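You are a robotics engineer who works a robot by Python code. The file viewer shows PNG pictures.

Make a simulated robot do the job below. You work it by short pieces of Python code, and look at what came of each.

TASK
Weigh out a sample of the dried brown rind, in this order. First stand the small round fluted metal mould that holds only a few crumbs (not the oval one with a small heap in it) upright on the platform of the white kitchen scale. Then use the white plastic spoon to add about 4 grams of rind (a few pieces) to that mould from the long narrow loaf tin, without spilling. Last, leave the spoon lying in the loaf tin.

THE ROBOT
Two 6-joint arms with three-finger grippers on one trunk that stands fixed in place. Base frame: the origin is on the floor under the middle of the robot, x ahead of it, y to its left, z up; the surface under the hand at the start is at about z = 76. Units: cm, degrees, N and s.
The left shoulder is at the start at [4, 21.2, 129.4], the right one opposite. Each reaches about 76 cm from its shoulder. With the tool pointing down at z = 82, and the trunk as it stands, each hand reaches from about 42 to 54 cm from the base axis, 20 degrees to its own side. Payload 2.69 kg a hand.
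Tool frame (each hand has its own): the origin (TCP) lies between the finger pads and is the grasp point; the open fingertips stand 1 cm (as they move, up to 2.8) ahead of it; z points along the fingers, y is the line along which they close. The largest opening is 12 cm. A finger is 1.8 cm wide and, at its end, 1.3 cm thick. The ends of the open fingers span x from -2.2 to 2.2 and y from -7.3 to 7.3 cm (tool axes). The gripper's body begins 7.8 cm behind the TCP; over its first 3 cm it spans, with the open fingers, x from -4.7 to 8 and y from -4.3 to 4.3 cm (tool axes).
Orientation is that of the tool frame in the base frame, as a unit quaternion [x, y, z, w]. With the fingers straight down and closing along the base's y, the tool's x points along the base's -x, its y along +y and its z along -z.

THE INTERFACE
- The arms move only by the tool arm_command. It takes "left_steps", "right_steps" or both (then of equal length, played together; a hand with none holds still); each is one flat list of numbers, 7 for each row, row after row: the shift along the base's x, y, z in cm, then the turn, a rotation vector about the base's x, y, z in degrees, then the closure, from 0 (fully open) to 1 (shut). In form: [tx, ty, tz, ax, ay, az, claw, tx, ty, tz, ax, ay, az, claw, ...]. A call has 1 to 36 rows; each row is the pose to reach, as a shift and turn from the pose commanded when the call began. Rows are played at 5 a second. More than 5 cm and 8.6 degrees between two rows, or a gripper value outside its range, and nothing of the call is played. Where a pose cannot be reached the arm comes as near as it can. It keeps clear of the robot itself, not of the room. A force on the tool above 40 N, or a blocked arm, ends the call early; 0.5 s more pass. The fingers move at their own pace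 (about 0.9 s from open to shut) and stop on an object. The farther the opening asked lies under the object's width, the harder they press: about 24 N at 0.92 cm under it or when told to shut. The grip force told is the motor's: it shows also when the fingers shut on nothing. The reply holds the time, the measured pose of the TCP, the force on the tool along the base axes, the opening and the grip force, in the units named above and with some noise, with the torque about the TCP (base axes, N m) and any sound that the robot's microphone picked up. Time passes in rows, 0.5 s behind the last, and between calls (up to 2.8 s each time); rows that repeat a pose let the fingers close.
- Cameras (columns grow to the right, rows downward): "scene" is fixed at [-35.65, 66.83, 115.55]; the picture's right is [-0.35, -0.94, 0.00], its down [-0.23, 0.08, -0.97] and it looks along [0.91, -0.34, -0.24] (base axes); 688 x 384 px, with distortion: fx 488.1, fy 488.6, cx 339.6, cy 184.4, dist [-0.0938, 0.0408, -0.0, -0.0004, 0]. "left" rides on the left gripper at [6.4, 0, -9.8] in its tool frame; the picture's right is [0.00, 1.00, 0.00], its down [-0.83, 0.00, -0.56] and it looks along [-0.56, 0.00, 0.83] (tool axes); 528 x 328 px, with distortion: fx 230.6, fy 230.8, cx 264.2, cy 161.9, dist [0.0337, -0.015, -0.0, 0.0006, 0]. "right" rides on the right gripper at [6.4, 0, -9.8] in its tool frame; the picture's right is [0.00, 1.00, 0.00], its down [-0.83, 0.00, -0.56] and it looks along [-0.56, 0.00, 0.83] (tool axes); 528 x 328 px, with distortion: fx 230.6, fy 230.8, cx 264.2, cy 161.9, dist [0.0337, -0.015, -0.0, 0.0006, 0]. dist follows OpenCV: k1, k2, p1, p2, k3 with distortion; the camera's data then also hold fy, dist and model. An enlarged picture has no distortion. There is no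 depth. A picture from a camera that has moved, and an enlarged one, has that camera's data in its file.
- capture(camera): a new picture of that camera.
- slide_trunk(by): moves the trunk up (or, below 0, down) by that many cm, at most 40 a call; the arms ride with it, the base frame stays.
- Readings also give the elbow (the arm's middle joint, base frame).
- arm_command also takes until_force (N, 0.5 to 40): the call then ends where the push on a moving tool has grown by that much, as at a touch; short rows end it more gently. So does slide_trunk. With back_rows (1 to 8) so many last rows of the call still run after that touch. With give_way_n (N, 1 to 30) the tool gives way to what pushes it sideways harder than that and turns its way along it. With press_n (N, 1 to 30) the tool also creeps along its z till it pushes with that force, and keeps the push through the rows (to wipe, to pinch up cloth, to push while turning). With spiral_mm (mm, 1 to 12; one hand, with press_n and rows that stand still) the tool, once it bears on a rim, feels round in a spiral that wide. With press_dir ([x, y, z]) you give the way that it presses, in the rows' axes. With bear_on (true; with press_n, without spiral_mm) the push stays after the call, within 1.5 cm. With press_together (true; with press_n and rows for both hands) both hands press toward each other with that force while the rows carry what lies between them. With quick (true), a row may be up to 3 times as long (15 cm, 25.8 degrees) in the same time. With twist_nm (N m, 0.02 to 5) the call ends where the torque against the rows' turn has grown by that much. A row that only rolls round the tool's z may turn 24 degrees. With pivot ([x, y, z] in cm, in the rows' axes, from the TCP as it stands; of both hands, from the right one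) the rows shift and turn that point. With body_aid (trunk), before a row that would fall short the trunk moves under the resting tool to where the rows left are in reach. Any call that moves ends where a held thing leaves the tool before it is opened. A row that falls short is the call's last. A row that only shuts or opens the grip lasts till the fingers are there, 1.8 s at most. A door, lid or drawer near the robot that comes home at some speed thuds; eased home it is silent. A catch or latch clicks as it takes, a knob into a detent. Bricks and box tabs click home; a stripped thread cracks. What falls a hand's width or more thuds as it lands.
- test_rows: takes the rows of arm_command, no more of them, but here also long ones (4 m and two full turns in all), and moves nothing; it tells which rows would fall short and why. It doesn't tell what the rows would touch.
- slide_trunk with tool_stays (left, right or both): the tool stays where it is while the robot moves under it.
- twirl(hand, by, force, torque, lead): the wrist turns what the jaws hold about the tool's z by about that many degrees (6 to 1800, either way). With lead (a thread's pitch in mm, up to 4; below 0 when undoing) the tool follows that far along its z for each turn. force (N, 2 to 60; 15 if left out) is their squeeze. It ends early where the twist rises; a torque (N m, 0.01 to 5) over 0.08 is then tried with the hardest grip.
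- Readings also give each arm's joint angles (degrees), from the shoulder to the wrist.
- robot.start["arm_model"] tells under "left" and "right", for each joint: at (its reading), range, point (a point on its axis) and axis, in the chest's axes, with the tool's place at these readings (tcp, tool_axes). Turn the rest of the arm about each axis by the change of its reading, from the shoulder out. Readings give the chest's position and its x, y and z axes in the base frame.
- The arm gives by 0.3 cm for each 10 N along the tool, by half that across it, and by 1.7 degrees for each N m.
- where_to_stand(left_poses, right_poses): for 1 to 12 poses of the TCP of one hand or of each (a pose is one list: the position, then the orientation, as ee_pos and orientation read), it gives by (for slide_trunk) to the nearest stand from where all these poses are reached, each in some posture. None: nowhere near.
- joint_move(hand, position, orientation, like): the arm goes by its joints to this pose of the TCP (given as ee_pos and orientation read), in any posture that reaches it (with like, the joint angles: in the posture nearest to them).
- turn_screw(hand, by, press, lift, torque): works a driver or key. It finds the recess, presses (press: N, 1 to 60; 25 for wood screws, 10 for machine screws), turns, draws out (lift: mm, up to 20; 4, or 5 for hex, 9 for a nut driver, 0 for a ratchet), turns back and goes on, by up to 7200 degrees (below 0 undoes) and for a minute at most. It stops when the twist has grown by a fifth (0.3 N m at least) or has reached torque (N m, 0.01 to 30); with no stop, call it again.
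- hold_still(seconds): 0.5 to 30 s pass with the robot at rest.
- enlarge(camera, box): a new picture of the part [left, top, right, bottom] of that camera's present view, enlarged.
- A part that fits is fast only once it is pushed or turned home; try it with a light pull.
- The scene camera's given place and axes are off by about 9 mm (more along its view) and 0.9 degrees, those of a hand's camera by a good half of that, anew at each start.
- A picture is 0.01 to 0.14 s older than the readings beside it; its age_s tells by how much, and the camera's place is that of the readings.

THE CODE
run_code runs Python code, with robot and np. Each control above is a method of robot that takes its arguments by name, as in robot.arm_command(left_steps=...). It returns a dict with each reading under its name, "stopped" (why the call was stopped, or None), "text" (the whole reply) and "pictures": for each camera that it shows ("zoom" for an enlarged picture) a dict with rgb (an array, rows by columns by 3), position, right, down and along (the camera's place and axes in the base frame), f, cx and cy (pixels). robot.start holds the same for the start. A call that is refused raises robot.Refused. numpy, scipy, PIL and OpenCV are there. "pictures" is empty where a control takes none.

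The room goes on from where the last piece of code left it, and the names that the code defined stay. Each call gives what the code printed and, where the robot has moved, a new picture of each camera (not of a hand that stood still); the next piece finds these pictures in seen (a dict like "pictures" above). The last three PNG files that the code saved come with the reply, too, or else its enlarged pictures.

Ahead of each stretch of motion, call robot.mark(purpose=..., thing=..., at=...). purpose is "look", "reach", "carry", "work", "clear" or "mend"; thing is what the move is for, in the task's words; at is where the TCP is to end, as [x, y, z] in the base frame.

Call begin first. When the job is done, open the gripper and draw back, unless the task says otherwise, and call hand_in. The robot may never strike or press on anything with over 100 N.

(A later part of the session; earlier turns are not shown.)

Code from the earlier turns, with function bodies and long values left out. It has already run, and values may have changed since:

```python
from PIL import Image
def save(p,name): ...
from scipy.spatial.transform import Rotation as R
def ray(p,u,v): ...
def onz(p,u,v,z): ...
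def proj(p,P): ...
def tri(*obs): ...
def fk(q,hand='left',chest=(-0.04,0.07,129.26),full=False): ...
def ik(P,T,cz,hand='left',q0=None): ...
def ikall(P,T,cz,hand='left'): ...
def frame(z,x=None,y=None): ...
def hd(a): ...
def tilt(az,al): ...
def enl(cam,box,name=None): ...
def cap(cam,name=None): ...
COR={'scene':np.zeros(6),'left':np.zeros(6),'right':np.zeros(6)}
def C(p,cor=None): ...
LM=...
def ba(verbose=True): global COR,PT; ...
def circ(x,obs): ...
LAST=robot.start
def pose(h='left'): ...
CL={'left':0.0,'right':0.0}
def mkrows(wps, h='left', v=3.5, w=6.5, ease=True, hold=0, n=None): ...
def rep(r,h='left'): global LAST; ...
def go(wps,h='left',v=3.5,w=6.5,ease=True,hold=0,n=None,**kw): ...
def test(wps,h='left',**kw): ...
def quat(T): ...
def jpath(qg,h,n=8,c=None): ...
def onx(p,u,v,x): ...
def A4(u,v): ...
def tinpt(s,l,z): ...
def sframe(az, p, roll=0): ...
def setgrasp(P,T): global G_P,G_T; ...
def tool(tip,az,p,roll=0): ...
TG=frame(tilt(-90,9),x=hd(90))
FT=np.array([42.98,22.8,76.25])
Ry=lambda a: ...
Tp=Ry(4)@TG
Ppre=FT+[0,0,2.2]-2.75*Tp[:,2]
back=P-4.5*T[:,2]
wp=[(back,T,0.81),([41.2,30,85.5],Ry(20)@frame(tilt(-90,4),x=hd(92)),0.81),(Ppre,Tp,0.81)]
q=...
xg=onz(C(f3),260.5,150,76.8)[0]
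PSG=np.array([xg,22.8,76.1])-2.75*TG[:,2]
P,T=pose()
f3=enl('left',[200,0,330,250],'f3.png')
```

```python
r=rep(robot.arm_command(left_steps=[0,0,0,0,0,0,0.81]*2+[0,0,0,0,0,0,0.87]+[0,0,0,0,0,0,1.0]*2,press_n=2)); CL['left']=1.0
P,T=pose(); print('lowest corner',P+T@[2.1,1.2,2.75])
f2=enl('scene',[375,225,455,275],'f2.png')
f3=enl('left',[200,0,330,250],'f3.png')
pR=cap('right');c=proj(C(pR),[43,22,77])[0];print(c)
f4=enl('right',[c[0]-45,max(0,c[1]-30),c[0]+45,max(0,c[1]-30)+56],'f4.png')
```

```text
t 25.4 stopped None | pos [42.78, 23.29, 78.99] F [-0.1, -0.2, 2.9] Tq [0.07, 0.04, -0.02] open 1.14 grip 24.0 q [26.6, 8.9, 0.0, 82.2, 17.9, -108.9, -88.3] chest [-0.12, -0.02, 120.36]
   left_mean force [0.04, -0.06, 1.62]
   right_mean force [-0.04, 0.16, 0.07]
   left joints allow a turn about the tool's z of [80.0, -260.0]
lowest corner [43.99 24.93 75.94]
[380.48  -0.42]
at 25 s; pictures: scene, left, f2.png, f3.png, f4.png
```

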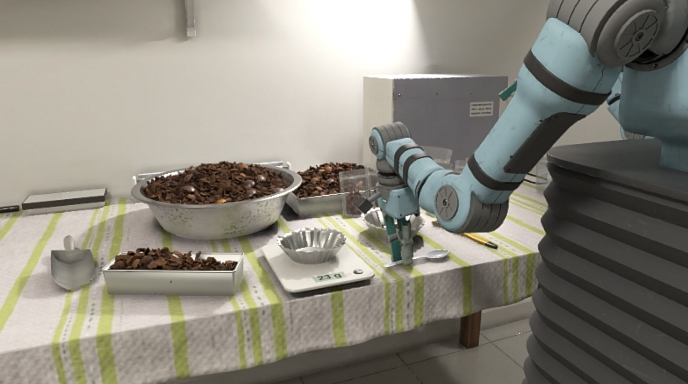

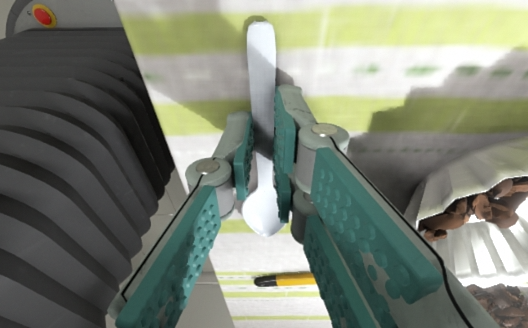

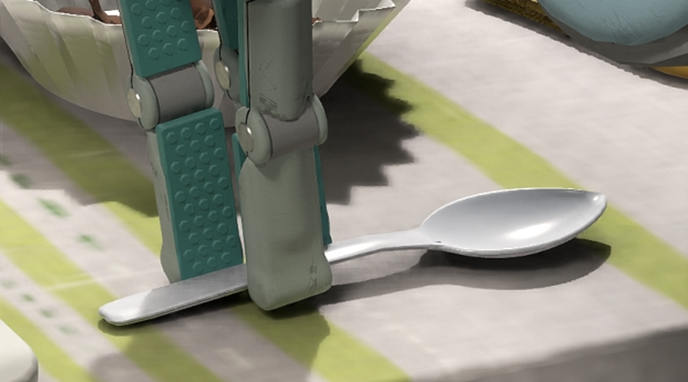

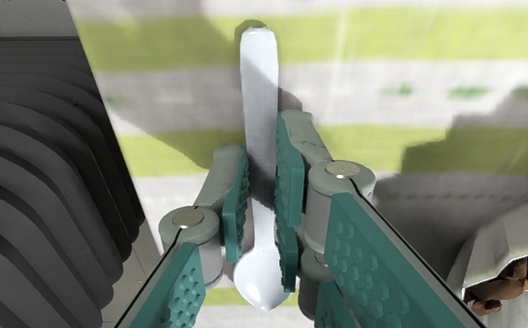

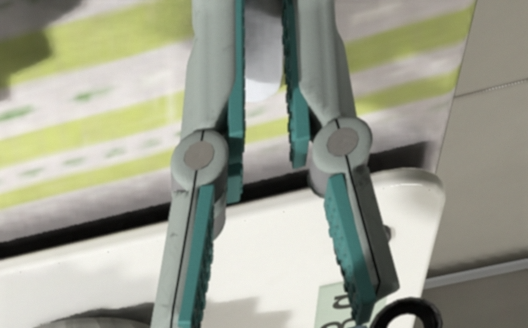

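```python
P,T=pose(); S0=sframe(-89.3,0); TIP0=np.array([43.02,12.5,76.92]); setgrasp(P,T); print(G_P)
ZP={'tinB':(76.0,0.2),'end':(76.15,0.15)}
N0=(PT['tinNR']+PT['tinFR'])/2; N1=(PT['tinNL']+PT['tinFL'])/2
TA=np.degrees(np.arctan2(*(N1-N0)[[1,0]])); print(N0,N1,TA)
def totin(p): d=np.array(p)-N0; return np.array([d@hd(TA),d@hd(TA+90),p[2]])
def spoon():
    P,T=pose(); S=T@G_T.T; tip=P-S@G_P
    return tip,R.from_matrix(S).as_euler('ZYX',degrees=True)
# underside points of the spoon and fingers (spoon frame)
UND=[]
for u in np.arange(0,-5.3,-0.25):
    hw=1.8*np.sqrt(max(0,1-((u+2.75)/2.76)**2))
    for f in (-1,-.6,0,.6,1): UND.append([u,f*hw,-0.15-0.85*(1-f*f)*(hw/1.8)**2])
for u in np.arange(-5.3,-8.2,-0.25): UND+=[[u,-.5,-0.38],[u,.5,-0.38]]
for u in np.arange(-8.2,-12.6,-0.25): UND+=[[u,v,-0.3+(u+8.2)*0.165] for v in (-1.7,0,1.7)]
UND=np.array(UND)
def rimclear(tip,az,p,ro):
    X=np.array([totin(x) for x in tip+UND@sframe(az,p,ro).T])
    m=np.abs(X[:,0])<0.3
    return round(float(X[m,2].min()-80.8),2) if m.any() else None
def chk(seq,cz,q=None):
    q=q if q is not None else [50,40,0,45,15,-100,35]
    for tip,az,p,ro in seq:
        P,T=tool(tip,az,p,ro); q,e=ik(P,T,cz,'left',q)
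        print(totin(tip).round(1),az,p,ro,'q',q.round(0),'err',round(e,2),'rim',rimclear(np.array(tip),az,p,ro),'elbow',fk(q,'left',(0,0,cz),True)[2][3].round(0))
        q=q.copy(); q[3]=max(q[3],25)
seq=[(tinpt(2.0,-0.3,82.5),77,33,-15),(tinpt(3.3,-0.1,80),77,36,-21),(tinpt(4.7,0.1,78.8),77,33,-21),(tinpt(6.2,0.3,78.2),77,29,-20),(tinpt(8.3,0.6,78.1),76,24,-19),(tinpt(9,0.5,79.3),73,15,-8),(tinpt(9,0.3,81),72,7,0),(tinpt(8.5,0.3,84),75,2,0),
     (np.array([48.3,53,84.5]),92,2,0),(np.array([49,42,84]),112,2,0),(np.array([49.3,41,81]),112,30,0),(np.array([49.7,40,79.8]),112,58,0)]
for cz in (113,110):
    print(cz);chk(seq,cz)
```

```text
[-10.79  -0.11   2.07]
[45.33 55.05 80.63] [53.94 76.62 80.63] 68.21933287093796
113
[ 2.  -0.3 82.5] 77 33 -15 q [  62.   48.    0.   34.   49. -111.   51.] err 0.0 rim 1.84 elbow [ 23.  43. 106.]
[ 3.3 -0.1 80. ] 77 36 -21 q [  71.   49.    0.   12.   46. -100.   39.] err 0.07 rim 0.13 elbow [ 23.  43. 109.]
[ 4.7  0.1 78.8] 77 33 -21 q [ 69.  49.   0.  12.  45. -96.  38.] err 0.2 rim 0.1 elbow [ 23.  43. 109.]
[ 6.2  0.3 78.2] 77 29 -20 q [ 69.  48.   0.  12.  43. -93.  36.] err 0.23 rim 0.11 elbow [ 23.  43. 108.]
[ 8.3  0.6 78.1] 76 24 -19 q [ 68.  48.   0.  12.  39. -89.  33.] err 0.37 rim -0.06 elbow [ 23.  43. 108.]
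[ 9.   0.5 79.3] 73 15 -8 q [ 70.  43.   0.  16.  24. -91.  33.] err 0.0 rim 0.18 elbow [ 25.  41. 108.]
[ 9.   0.3 81. ] 72 7 0 q [  59.   39.    0.   38.   18. -101.   40.] err 0.0 rim 0.86 elbow [ 25.  40. 104.]
[ 8.5  0.3 84. ] 75 2 0 q [  54.   39.    0.   53.   18. -107.   48.] err 0.0 rim 3.09 elbow [ 24.  40. 102.]
[-0.8 -3.5 84.5] 92 2 0 q [  56.   25.    0.   60.    8. -115.   74.] err 0.38 rim None elbow [ 27.  34. 100.]
[-10.8  -8.3  84. ] 112 2 0 q [  63.   10.    0.   47.   -3. -112.  101.] err 0.0 rim None elbow [ 31.  26. 102.]
[-11.6  -8.9  81. ] 112 30 0 q [  57.   25.    0.   56.   37. -111.  104.] err 0.0 rim None elbow [ 28.  34. 101.]
[-12.4  -9.6  79.8] 112 58 0 q [  55.   38.    0.   41.   71. -102.   94.] err 0.0 rim None elbow [ 24.  39. 102.]
110
[ 2.  -0.3 82.5] 77 33 -15 q [  66.   48.    0.   36.   48. -115.   53.] err 0.0 rim 1.84 elbow [ 23.  43. 105.]
[ 3.3 -0.1 80. ] 77 36 -21 q [  69.   50.    0.   22.   49. -106.   45.] err 0.0 rim 0.13 elbow [ 23.  44. 106.]
[ 4.7  0.1 78.8] 77 33 -21 q [  70.   50.    0.   17.   45. -102.   41.] err 0.0 rim 0.1 elbow [ 23.  44. 106.]
[ 6.2  0.3 78.2] 77 29 -20 q [ 70.  49.   0.  17.  42. -98.  39.] err 0.0 rim 0.11 elbow [ 23.  43. 106.]
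[ 8.3  0.6 78.1] 76 24 -19 q [ 73.  48.   0.  12.  36. -93.  34.] err 0.1 rim -0.06 elbow [ 23.  43. 107.]
[ 9.   0.5 79.3] 73 15 -8 q [ 68.  44.   0.  25.  25. -99.  36.] err 0.0 rim 0.18 elbow [ 25.  41. 105.]
[ 9.   0.3 81. ] 72 7 0 q [  62.   40.    0.   40.   17. -106.   40.] err 0.0 rim 0.86 elbow [ 25.  40. 102.]
[ 8.5  0.3 84. ] 75 2 0 q [  58.   39.    0.   54.   16. -111.   47.] err 0.0 rim 3.09 elbow [ 25.  40. 100.]
[-0.8 -3.5 84.5] 92 2 0 q [  63.   24.    0.   52.    5. -115.   71.] err 1.59 rim None elbow [ 29.  33. 100.]
[-10.8  -8.3  84. ] 112 2 0 q [  67.   10.    0.   46.   -3. -115.  100.] err 0.29 rim None elbow [ 32.  26. 101.]
[-11.6  -8.9  81. ] 112 30 0 q [  61.   26.    0.   57.   37. -115.  106.] err 0.0 rim None elbow [28. 34. 99.]
[-12.4  -9.6  79.8] 112 58 0 q [  57.   39.    0.   44.   72. -105.   98.] err 0.0 rim None elbow [ 25.  40. 100.]
at 25 s; pictures: none, as the robot has not moved
```

```python
from scipy.optimize import brentq
def wr(tip,az,p,ro,cz):
    P,T=tool(tip,az,p,ro); return np.linalg.norm(P-22.04*T[:,2]-[3.92,21.23,cz])
def autoroll(tip,az,p,cz=112,rmax=52.9):
    if wr(tip,az,p,0,cz)<rmax: return 0
    return round(brentq(lambda r:wr(tip,az,p,r,cz)-rmax,-45,0),1)
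seq=[(tinpt(s,l,z),az,p,autoroll(tinpt(s,l,z),az,p)) for s,l,z,az,p in [(2.2,-0.3,83,82,30),(3.3,-0.1,80.1,83,36),(4.7,0.25,78.9,83,33.5),(6.2,0.6,78.3,83,29.5),(8.2,1.0,78.3,82,24.5),(8.9,0.9,79.5,78,15),(9,0.6,81,75,7),(8.5,0.3,83.5,78,1)]]
chk(seq,112)
Pa,Ta=tool(*seq[0]); Pa=Pa+[0,0,8.36]
qa,e=ik(Pa,Ta,120.36,'left',[62,48,0,34,49,-111,51]);print(qa,e)
P,T=pose()
w1=(P+[0.0,0,1.8],Ry(2)@T,1); w2=(P+[0.8,0.6,6],Ry(14)@T,1)
w3=(np.array([45,27,89.5]),Ry(24)@R.from_euler('z',18,degrees=True).as_matrix()@T,1)
q=LAST['left_joint angles']
for w in (w1,w2,w3): q,e=ik(w[0],w[1],120.36,'left',q);print(q,e)
wp=[w1,w2,w3]+[(*fk(q+(qa-q)*k/8,'left',(-0.04,0.07,120.36)),1) for k in range(1,9)]
for w in wp:
    S=w[1]@G_T.T; print(w[0],'tip',w[0]-S@G_P,R.from_matrix(S).as_euler('ZYX',degrees=True))
print(len(mkrows(wp,v=3,w=6.8))/7); test(wp,v=3,w=6.8)
```

```text
[ 2.2 -0.3 83. ] 82 30 -8.4 q [  70.   44.    0.   30.   37. -112.   53.] err 0.0 rim 2.4 elbow [ 25.  42. 107.]
[ 3.3 -0.1 80.1] 83 36 -20.1 q [  61.   50.    0.   30.   55. -103.   54.] err 0.0 rim 0.24 elbow [ 22.  44. 105.]
[ 4.7  0.3 78.9] 83 33.5 -21.5 q [ 59.  50.   0.  30.  56. -99.  52.] err 0.0 rim 0.23 elbow [ 21.  44. 105.]
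[ 6.2  0.6 78.3] 83 29.5 -21.0 q [ 58.  50.   0.  30.  53. -96.  50.] err 0.0 rim 0.38 elbow [ 21.  44. 104.]
[ 8.2  1.  78.3] 82 24.5 -20.9 q [ 58.  50.   0.  30.  50. -93.  48.] err 0.0 rim 0.09 elbow [ 21.  44. 104.]
[ 8.9  0.9 79.5] 78 15 -9.3 q [ 63.  44.   0.  30.  30. -97.  43.] err 0.0 rim 0.32 elbow [ 24.  42. 105.]
[ 9.   0.6 81. ] 75 7 0 q [  61.   39.    0.   37.   17. -102.   43.] err 0.0 rim 0.85 elbow [ 25.  40. 103.]
[ 8.5  0.3 83.5] 78 1 0 q [  55.   38.    0.   52.   15. -107.   51.] err 0.0 rim 2.4 elbow [ 25.  39. 101.]
[  69.55   43.92    0.     29.81   36.73 -112.18   52.55] 2.021164505895834e-11
[  25.88    9.5     0.     87.49   19.02 -111.32  -87.23] 1.8128782343077859e-12
[  21.76   13.15    0.    102.89   23.48 -109.66  -83.94] 4.4737451691627324e-13
[  18.84   23.37    0.    112.45   32.43 -101.3   -61.37] 2.0285219550286952e-13
[42.78 23.29 80.79] tip [43.09 12.5  78.73] [-89.3   -0.02   2.  ]
[43.58 23.89 84.99] tip [44.31 13.1  83.04] [-89.32  -0.17  14.  ]
[45.  27.  89.5] tip [49.1  16.81 89.06] [-72.82  -7.49  22.87]
[46.92 30.72 89.55] tip [53.85 22.19 89.38] [-54.22  -9.47  14.84]
[48.27 34.44 90.1 ] tip [57.5  28.49 89.82] [-34.69  -9.27   7.07]
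[49.01 38.   91.05] tip [59.64 35.3  90.31] [-14.81  -6.98  -0.03]
[49.15 41.25 92.31] tip [60.   42.08 90.75] [ 4.96 -2.68 -6.08]
[48.74 44.04 93.77] tip [58.56 48.18 91.05] [ 24.31   3.52 -10.62]
[47.86 46.28 95.33] tip [55.52 52.99 91.19] [ 43.24  11.41 -13.09]
[46.6  47.87 96.93] tip [51.29 56.01 91.23] [ 62.14  20.53 -12.73]
[45.07 48.78 98.54] tip [46.42 56.98 91.36] [82.  30.  -8.4]
37.0
Traceback (most recent call last):
  File "code30", line 20, in <module>
    print(len(mkrows(wp,v=3,w=6.8))/7); test(wp,v=3,w=6.8)
                                        ~~~~^^^^^^^^^^^^^^
  File "code9", line 33, in test
    r=robot.test_rows(**{h+'_steps':mkrows(wps,h,**kw)}); print(r['text'])
Refused: steps must be a list of 7 to 252 entries
at 25 s; pictures: none, as the robot has not moved
```

```python
t=robot.test_rows(left_steps=mkrows(wp,v=3.2,w=7.2))['text'];print(t)
if 'every row' in t:
    robot.mark(purpose='carry',thing='white plastic spoon',at=tool(*seq[0])[0].tolist())
    r=go(wp,v=3.2,w=7.2)
    print(spoon(),totin(spoon()[0]))
    pL5=cap('left'); i1=enl('left',[170,110,360,300],'i1.png'); i2=enl('scene',[150,150,330,300],'i2.png')
```

```text
every row is in reach
t 32.7 stopped None | pos [45.22, 48.73, 98.55] F [-0.2, -0.2, -0.1] Tq [-0.01, -0.03, 0.0] open 1.14 grip 23.7 q [69.6, 43.9, 0.0, 30.0, 36.6, -112.3, 53.0] chest [-0.1, 0.03, 120.36]
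   left joints allow a turn about the tool's z of [220.0, -120.0]
(array([46.51, 56.96, 91.38]), array([82.41, 29.9 , -8.19])) [ 2.21 -0.39 91.38]
at 33 s; pictures: scene, left, i1.png, i2.png
```

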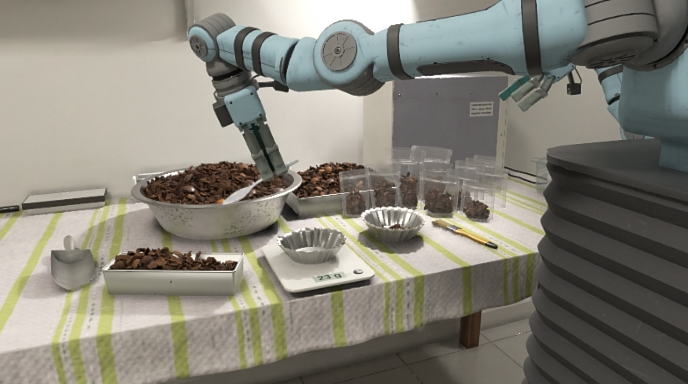

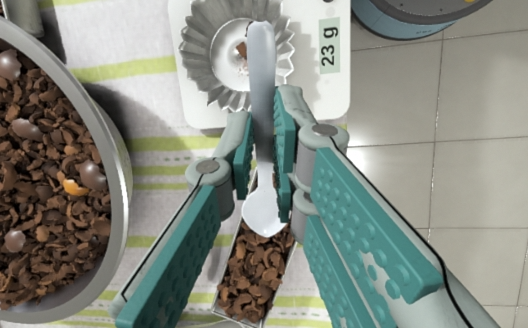

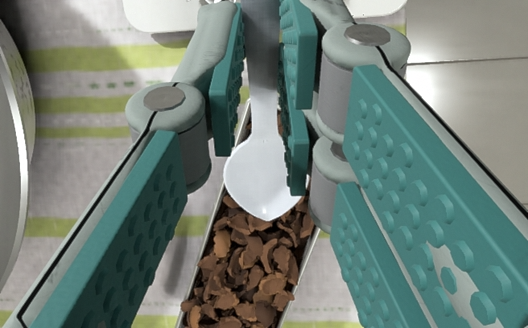

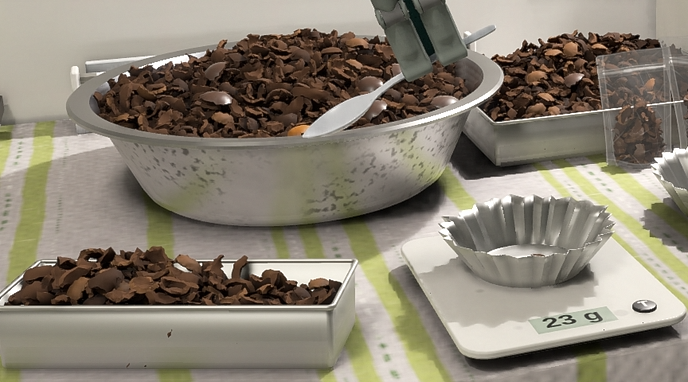

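```python
print('pred tip scene',proj(C(i2),spoon()[0]),'left',proj(C(i1),spoon()[0]))
print('tin corners left',proj(C(pL5),[PT['tinNL'],PT['tinFL']]))
robot.mark(purpose='carry',thing='white plastic spoon',at=tool(*seq[0])[0].tolist())
rep(robot.slide_trunk(by=-8.4))
def around(cam,P,w,name):
    p=cap(cam); H,W=p['rgb'].shape[:2]; c=proj(C(p),P)[0]; h=w*H/W
    x0=np.clip(c[0]-w/2,0,W-w); y0=np.clip(c[1]-h/2,0,H-h)
    z=enl(cam,[x0,y0,x0+w,y0+h])
    a=np.asarray(z['rgb']).astype(float)/255
    Image.fromarray((a**0.8*255).astype(np.uint8)).resize((int(a.shape[1]*1.5),int(a.shape[0]*1.5)),Image.BICUBIC).save(name)
    return z
def views(ws=120,wl=170,wrr=80):
    global vS,vL,vR
    tip,e=spoon(); print('tip',tip,'tin',totin(tip),'az,p,roll',e)
    c=tip+sframe(*e)@[-2.5,0,0]
    vS=around('scene',c,ws,'vS.png'); vL=around('left',tip,wl,'vL.png'); vR=around('right',c,wrr,'vR.png')
    print('pred tip x1.5',[proj(C(v),tip)[0]*1.5 for v in (vS,vL,vR)])
views()
```

```text
pred tip scene [[302.16 135.91]] left [[269.14 220.78]]
tin corners left [[262.33 330.06]
 [211.95 310.11]]
t 34.3 stopped None | pos [45.17, 48.79, 90.32] F [-0.2, -0.9, -1.0] Tq [0.03, -0.03, 0.05] open 1.14 grip 23.6 q [69.7, 43.9, 0.0, 29.6, 36.5, -112.1, 52.7] chest [-0.03, -0.01, 111.96]
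tip [46.46 57.01 83.14] tin [ 2.24 -0.33 83.14] az,p,roll [82.34 29.99 -8.13]
pred tip x1.5 [array([420.95, 350.88]), array([394.66, 247.22]), array([383.81, 220.18])]
at 34 s; pictures: scene, right, left, vS.png, vL.png, vR.png
```

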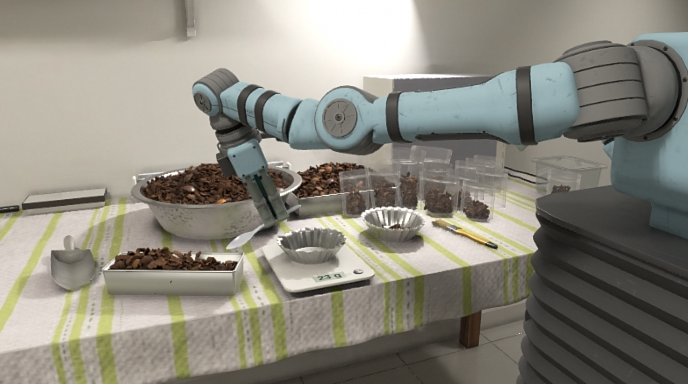

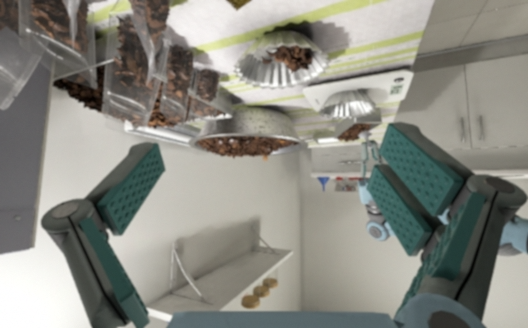

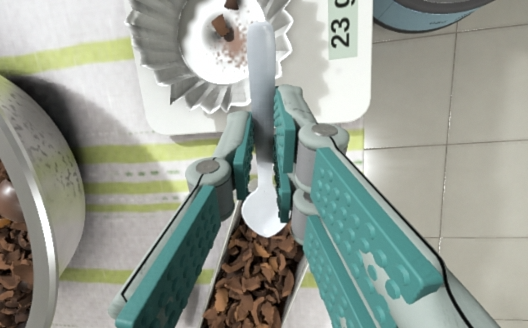

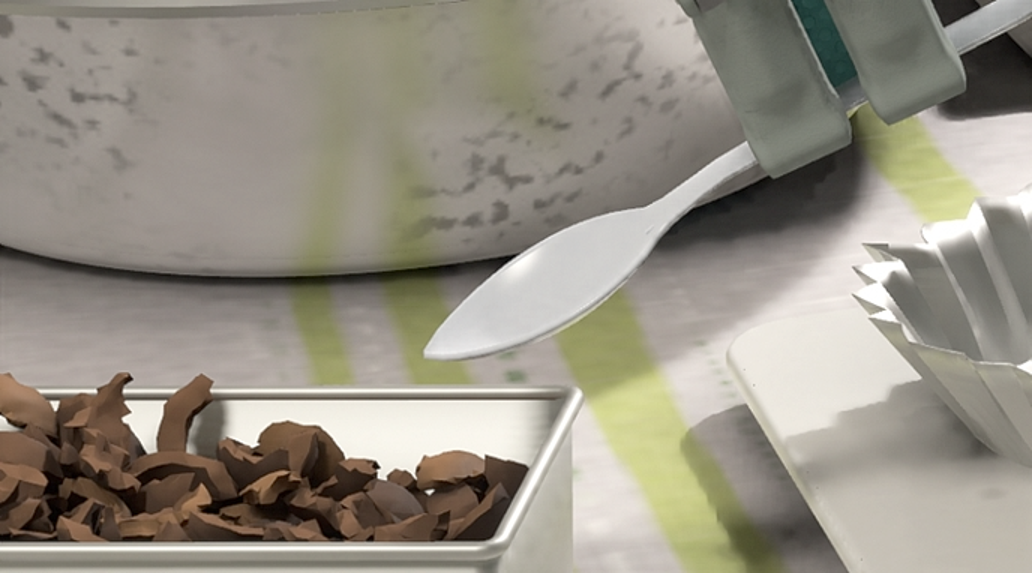

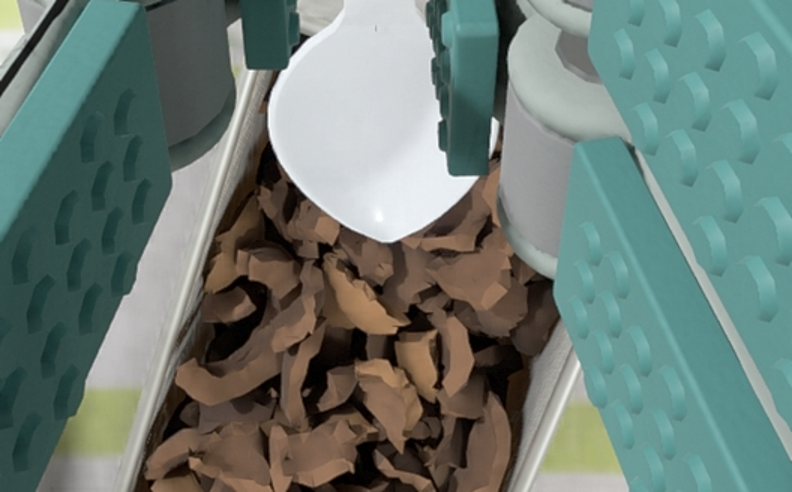

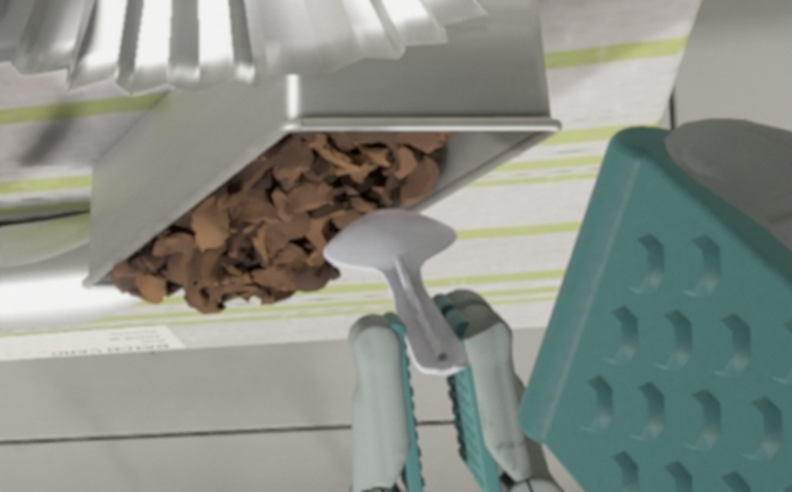

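```python
def sgo(seq,**kw):
    return go([(*tool(*s),1) for s in seq],**kw)
robot.mark(purpose='work',thing='dried brown rind in the loaf tin',at=tool(*seq[4])[0].tolist())
r=sgo(seq[1:4],v=0.45,w=2.2,until_force=2.5)
views()
```

```text
t 37.4 stopped stopped in row 13 (left hand): the force on the tool changed by as much as was asked; the commanded pose now lies on the row's line, as far along as the tool got | pos [45.11, 51.33, 86.99] F [0.2, 1.4, 0.1] Tq [0.02, -0.06, 0.03] open 1.14 grip 24.1 q [56.9, 50.8, 0.0, 32.8, 57.9, -100.7, 54.5] chest [-0.01, -0.01, 111.96]
   left joints allow a turn about the tool's z of [220.0, -110.0]
   stopped in row 13 (left hand) the force on the tool changed by as much as was asked; the commanded pose now lies on the row's line, as far along as the tool got
tip [46.73 59.02 79.31] tin [ 4.2   0.16 79.31] az,p,roll [ 82.87  34.14 -21.47]
pred tip x1.5 [array([422.5 , 358.99]), array([396.18, 247.06]), array([389.77, 221.43])]
at 39 s; pictures: scene, left, vS.png, vL.png, vR.png
```

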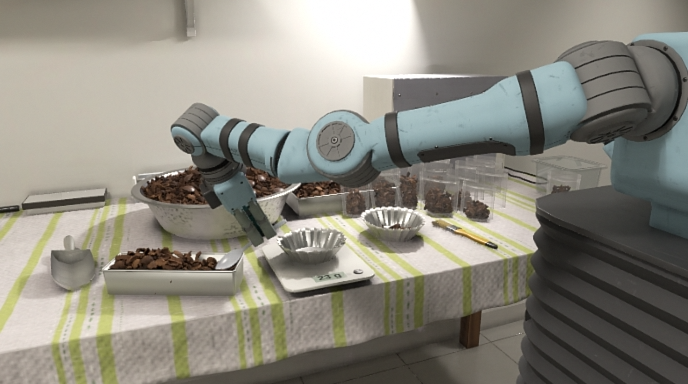

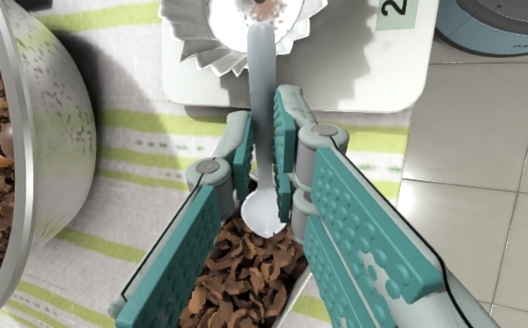

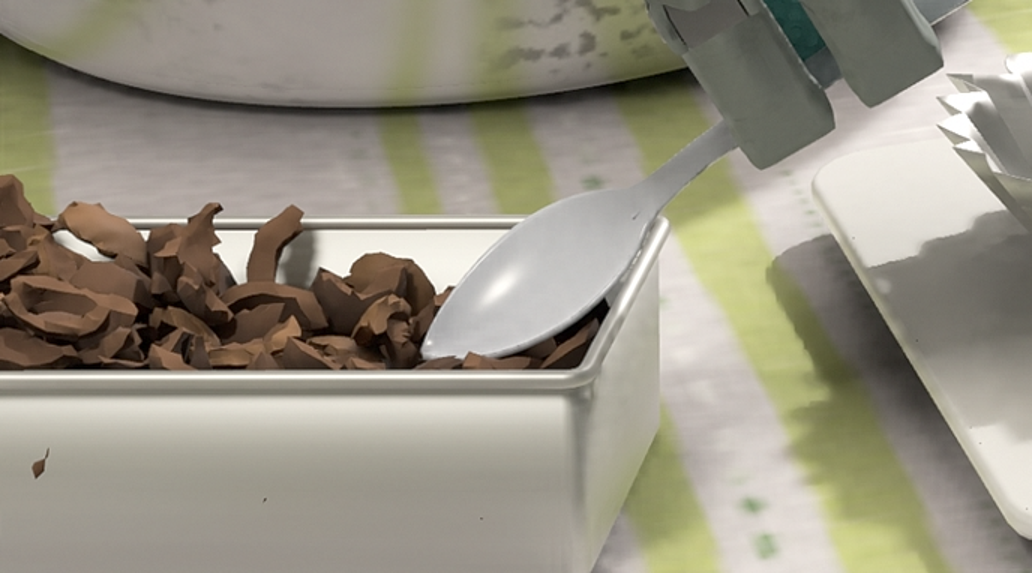

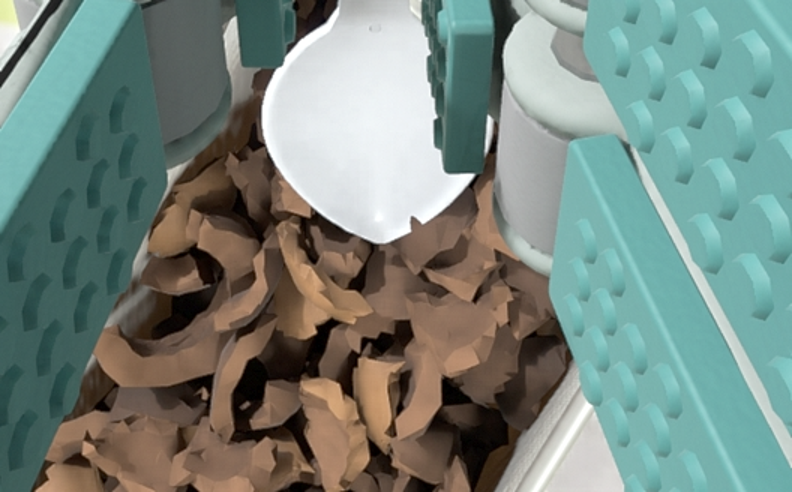

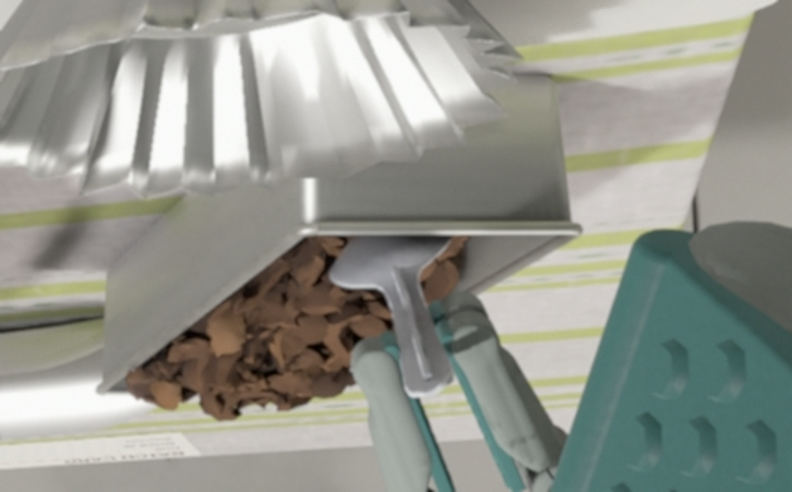

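```python
def mk(L): return [(tinpt(s,l,z),az,p,autoroll(tinpt(s,l,z),az,p)) for s,l,z,az,p in L]
s2=mk([(5.5,0.35,79.15,82,29),(7,0.55,79.0,81,24),(8.3,0.7,78.95,80,20.5)])
chk(s2,112)
r=sgo(s2,v=0.4,w=2,until_force=3)
views()
```

```text
[ 5.5  0.4 79.2] 82 29 -18.1 q [  60.   49.    0.   30.   49. -100.   50.] err 0.0 rim 0.71 elbow [ 22.  43. 105.]
[ 7.   0.6 79. ] 81 24 -16.2 q [ 61.  47.   0.  30.  43. -98.  47.] err 0.0 rim 0.71 elbow [ 23.  43. 105.]
[ 8.3  0.7 79. ] 80 20.5 -15.8 q [ 61.  47.   0.  30.  41. -96.  45.] err 0.0 rim 0.32 elbow [ 23.  43. 105.]
t 44.7 stopped None | pos [45.74, 53.62, 84.88] F [0.1, -0.7, 0.0] Tq [0.02, -0.02, 0.01] open 1.14 grip 23.8 q [58.1, 47.5, 0.0, 33.4, 42.4, -96.3, 47.3] chest [-0.01, -0.02, 111.96]
   left joints allow a turn about the tool's z of [220.0, -120.0]
tip [47.82 62.84 79.28] tin [ 8.16  0.57 79.28] az,p,roll [ 80.14  20.1  -16.16]
pred tip x1.5 [array([410.63, 333.45]), array([395.06, 246.74]), array([386.81, 238.76])]
at 46 s; pictures: scene, left, vS.png, vL.png, vR.png
```

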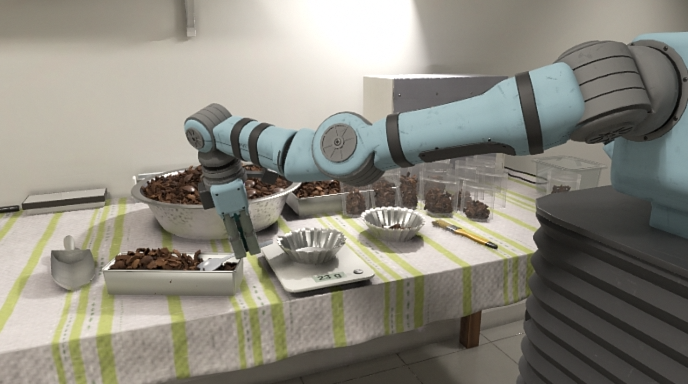

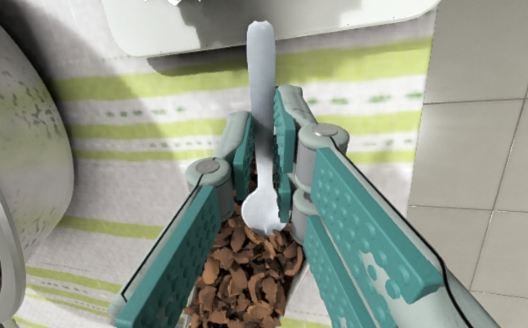

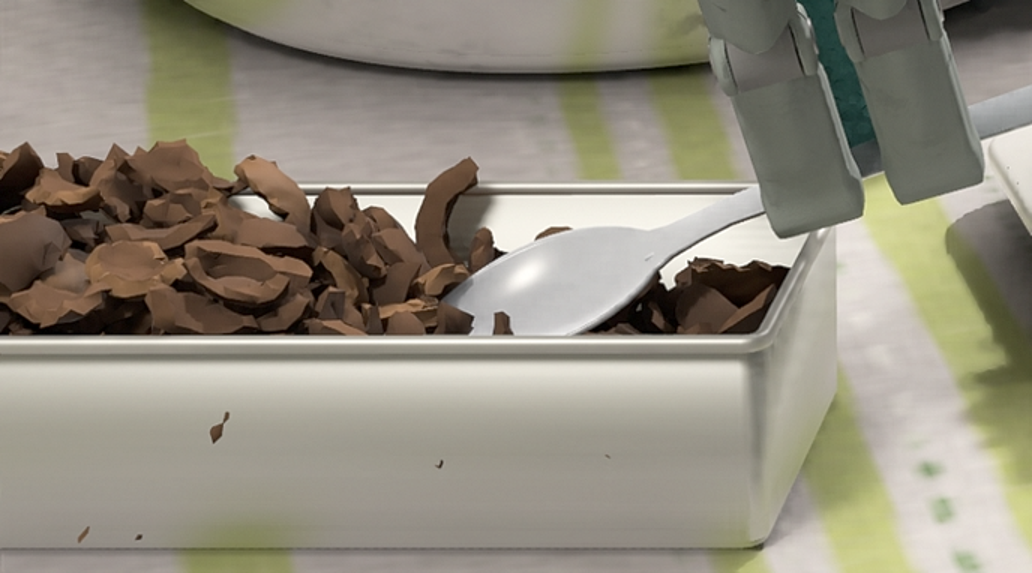

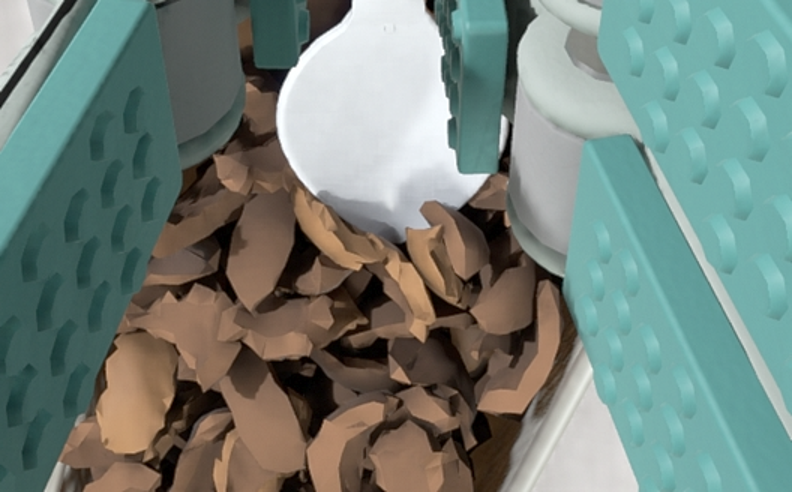

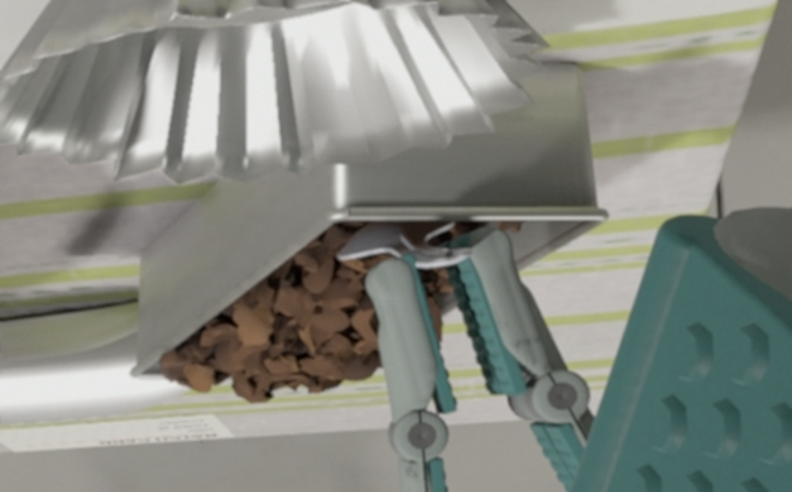

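```python
s3=mk([(9.2,0.6,79.1,80,19.5),(10.2,0.65,79.0,79.5,19)])
chk(s3,112)
robot.mark(purpose='work',thing='dried brown rind in the loaf tin',at=tool(*s3[-1])[0].tolist())
r=sgo(s3,v=0.4,w=2,until_force=3)
views()
```

```text
[ 9.2  0.6 79.1] 80 19.5 -17.8 q [ 60.  48.   0.  30.  42. -94.  45.] err 0.0 rim 0.46 elbow [ 22.  43. 105.]
[10.2  0.6 79. ] 79.5 19 -21.2 q [ 58.  49.   0.  30.  46. -91.  44.] err 0.0 rim 0.38 elbow [ 22.  43. 104.]
t 48.4 stopped None | pos [46.05, 55.6, 84.33] F [-1.0, -1.5, 0.1] Tq [0.03, -0.01, 0.02] open 1.14 grip 24.4 q [60.1, 49.0, 0.0, 26.4, 44.6, -90.0, 41.7] chest [-0.02, -0.01, 111.96]
   left joints allow a turn about the tool's z of [210.0, -130.0]
tip [48.45 64.84 78.9 ] tin [10.25  0.73 78.9 ] az,p,roll [ 79.25  19.34 -20.93]
pred tip x1.5 [array([406.  , 326.79]), array([394.74, 247.74]), array([388.12, 239.36])]
at 50 s; pictures: scene, left, vS.png, vL.png, vR.png
```

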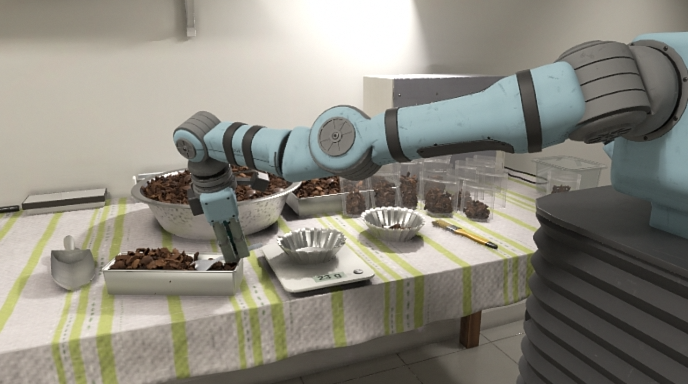

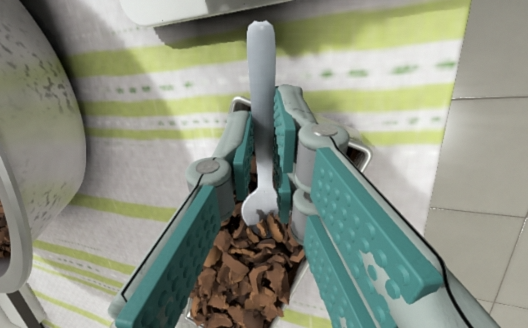

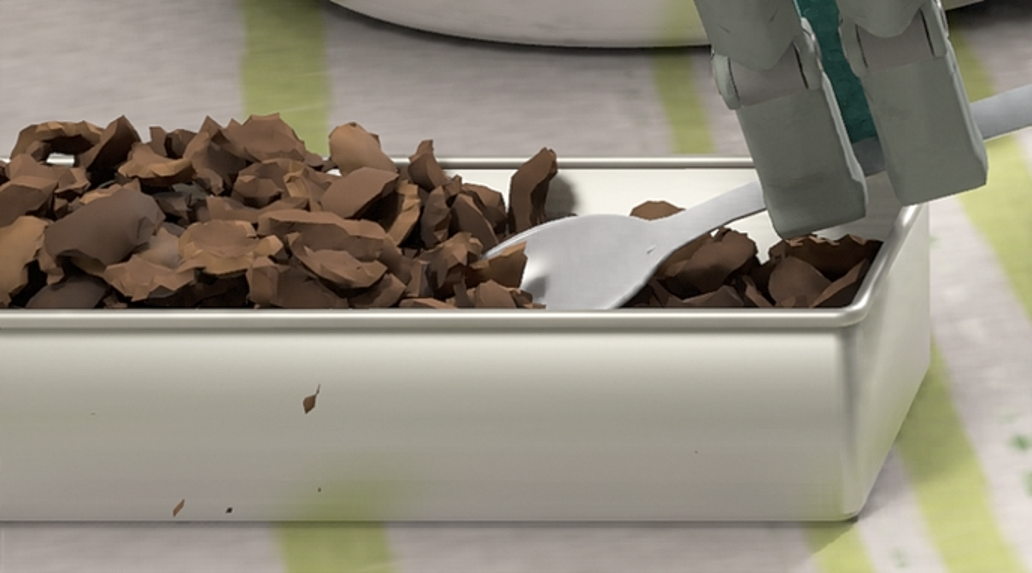

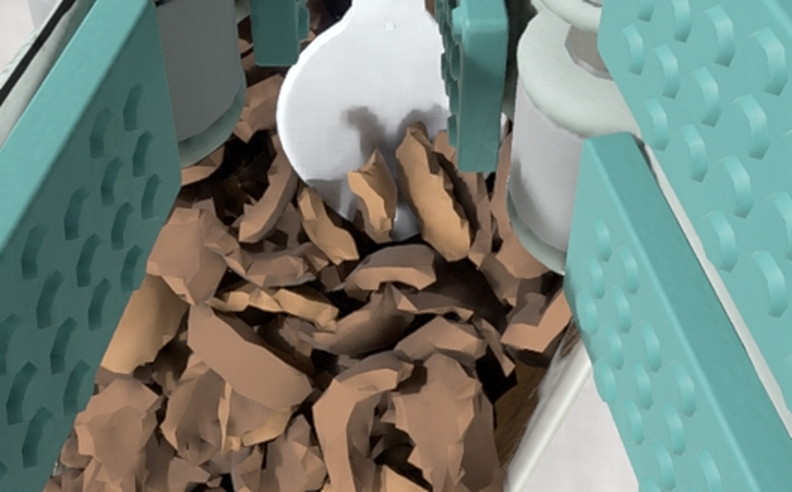

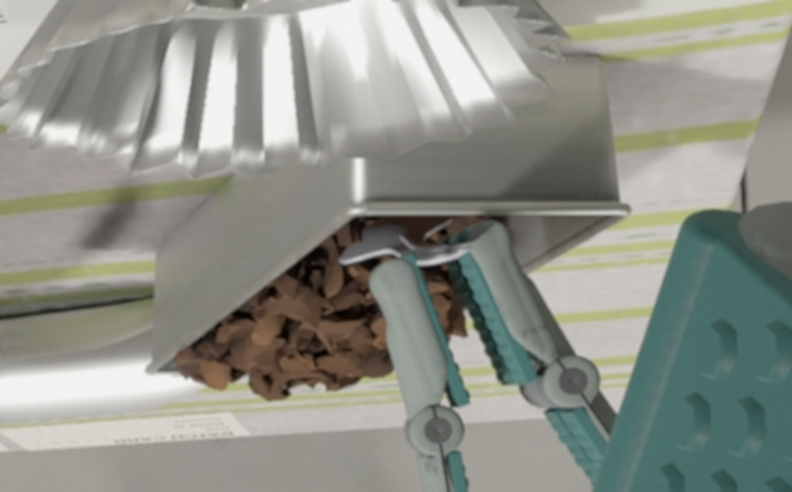

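```python
s4=mk([(10.9,0.9,79.6,78,14),(11.5,1.05,80.6,77,7.5),(11.6,1.05,81.9,76,1),(11.0,0.7,83.4,76,-4)])
chk(s4,112)
robot.mark(purpose='work',thing='dried brown rind in the loaf tin',at=tool(*s4[-1])[0].tolist())
r=sgo(s4,v=0.4,w=2,until_force=4)
views()
```

```text
[10.9  0.9 79.6] 78 14 -15.5 q [ 61.  47.   0.  30.  36. -92.  42.] err 0.0 rim 0.28 elbow [ 23.  43. 105.]
[11.5  1.  80.6] 77 7.5 -7.1 q [ 63.  43.   0.  30.  22. -93.  41.] err 0.0 rim 0.26 elbow [ 25.  41. 105.]
[11.6  1.1 81.9] 76 1 0 q [ 62.  39.   0.  36.  12. -96.  43.] err 0.0 rim 0.35 elbow [ 25.  40. 104.]
[11.   0.7 83.4] 76 -4 0 q [  54.   38.    0.   51.   13. -101.   48.] err 0.0 rim 0.91 elbow [ 24.  39. 101.]
t 54.9 stopped None | pos [46.25, 54.92, 84.64] F [0.6, -0.7, -0.7] Tq [-0.03, 0.0, 0.02] open 1.14 grip 24.1 q [53.3, 38.4, 0.0, 51.0, 13.0, -100.8, 48.1] chest [-0.0, -0.0, 111.96]
   left joints allow a turn about the tool's z of [220.0, -120.0]
tip [48.74 65.54 83.3 ] tin [11.01  0.72 83.3 ] az,p,roll [76.22 -3.86 -0.06]
pred tip x1.5 [array([400.5 , 284.77]), array([393.97, 247.45]), array([385.35, 267.07])]
at 55 s; pictures: scene, left, vS.png, vL.png, vR.png
```

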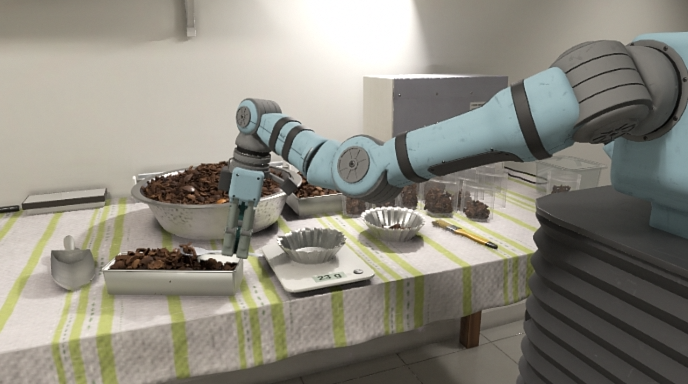

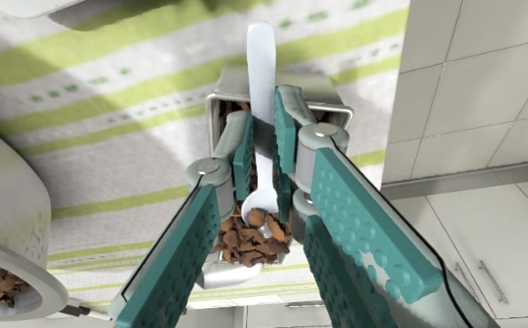

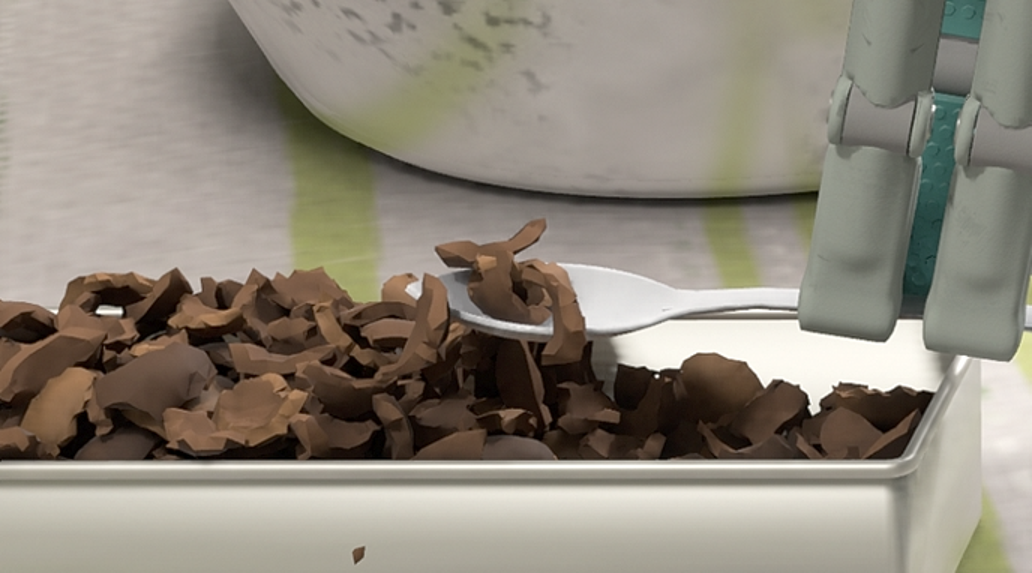

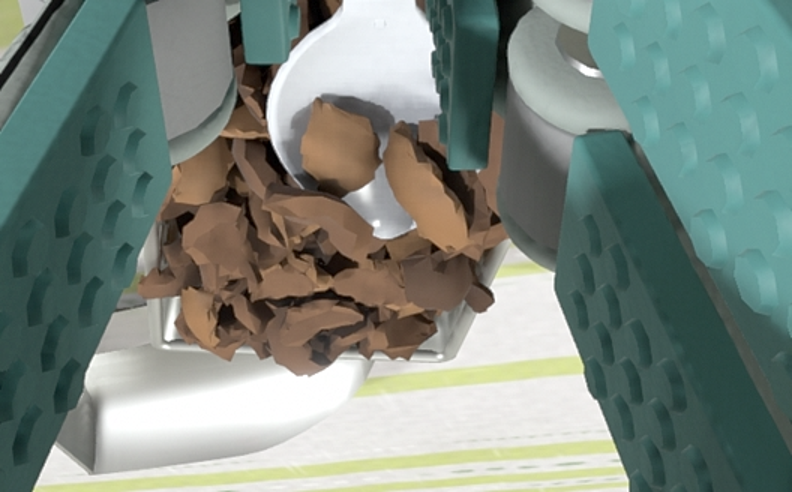

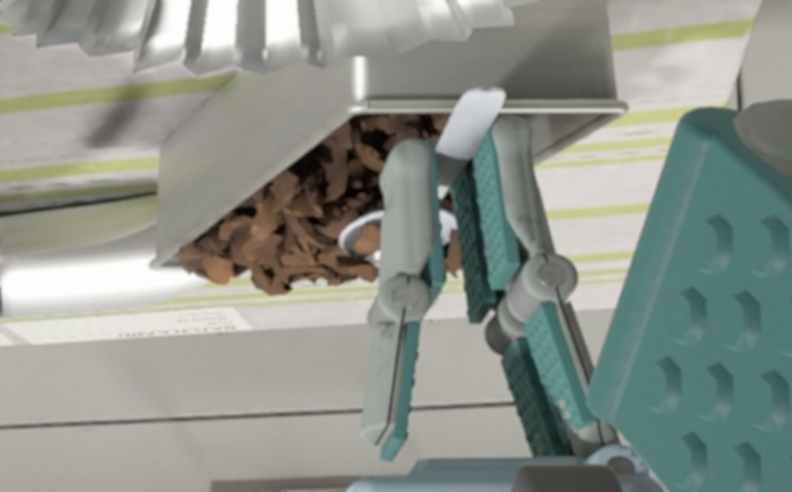

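```python
s5=[(tinpt(9.6,0.3,84.4),78,-5,2),(tinpt(7.2,-0.2,85.0),81,-6,4)]
chk(s5,112)
robot.mark(purpose='carry',thing='dried brown rind on the spoon',at=tool(*s5[-1])[0].tolist())
r=sgo(s5,v=0.6,w=2)
views(ws=70,wl=110,wrr=60)
```

```text
[ 9.6  0.3 84.4] 78 -5 2 q [  55.   36.    0.   53.    8. -105.   51.] err 0.0 rim 2.02 elbow [ 25.  38. 100.]
[ 7.2 -0.2 85. ] 81 -6 4 q [  55.   32.    0.   56.    4. -109.   55.] err 0.0 rim 2.97 elbow [ 26.  37. 100.]
t 57.5 stopped None | pos [46.71, 50.75, 85.83] F [0.5, -0.6, -0.2] Tq [0.03, -0.02, -0.01] open 1.14 grip 23.5 q [54.2, 32.0, 0.0, 56.6, 3.8, -109.4, 55.2] chest [0.01, -0.02, 111.96]
   left joints allow a turn about the tool's z of [220.0, -110.0]
tip [48.21 61.6  84.91] tin [ 7.15 -0.25 84.91] az,p,roll [80.83 -5.97  3.96]
pred tip x1.5 [array([300.29, 280.28]), array([397.66, 247.73]), array([386.15, 273.31])]
at 57 s; pictures: scene, left, vS.png, vL.png, vR.png
```

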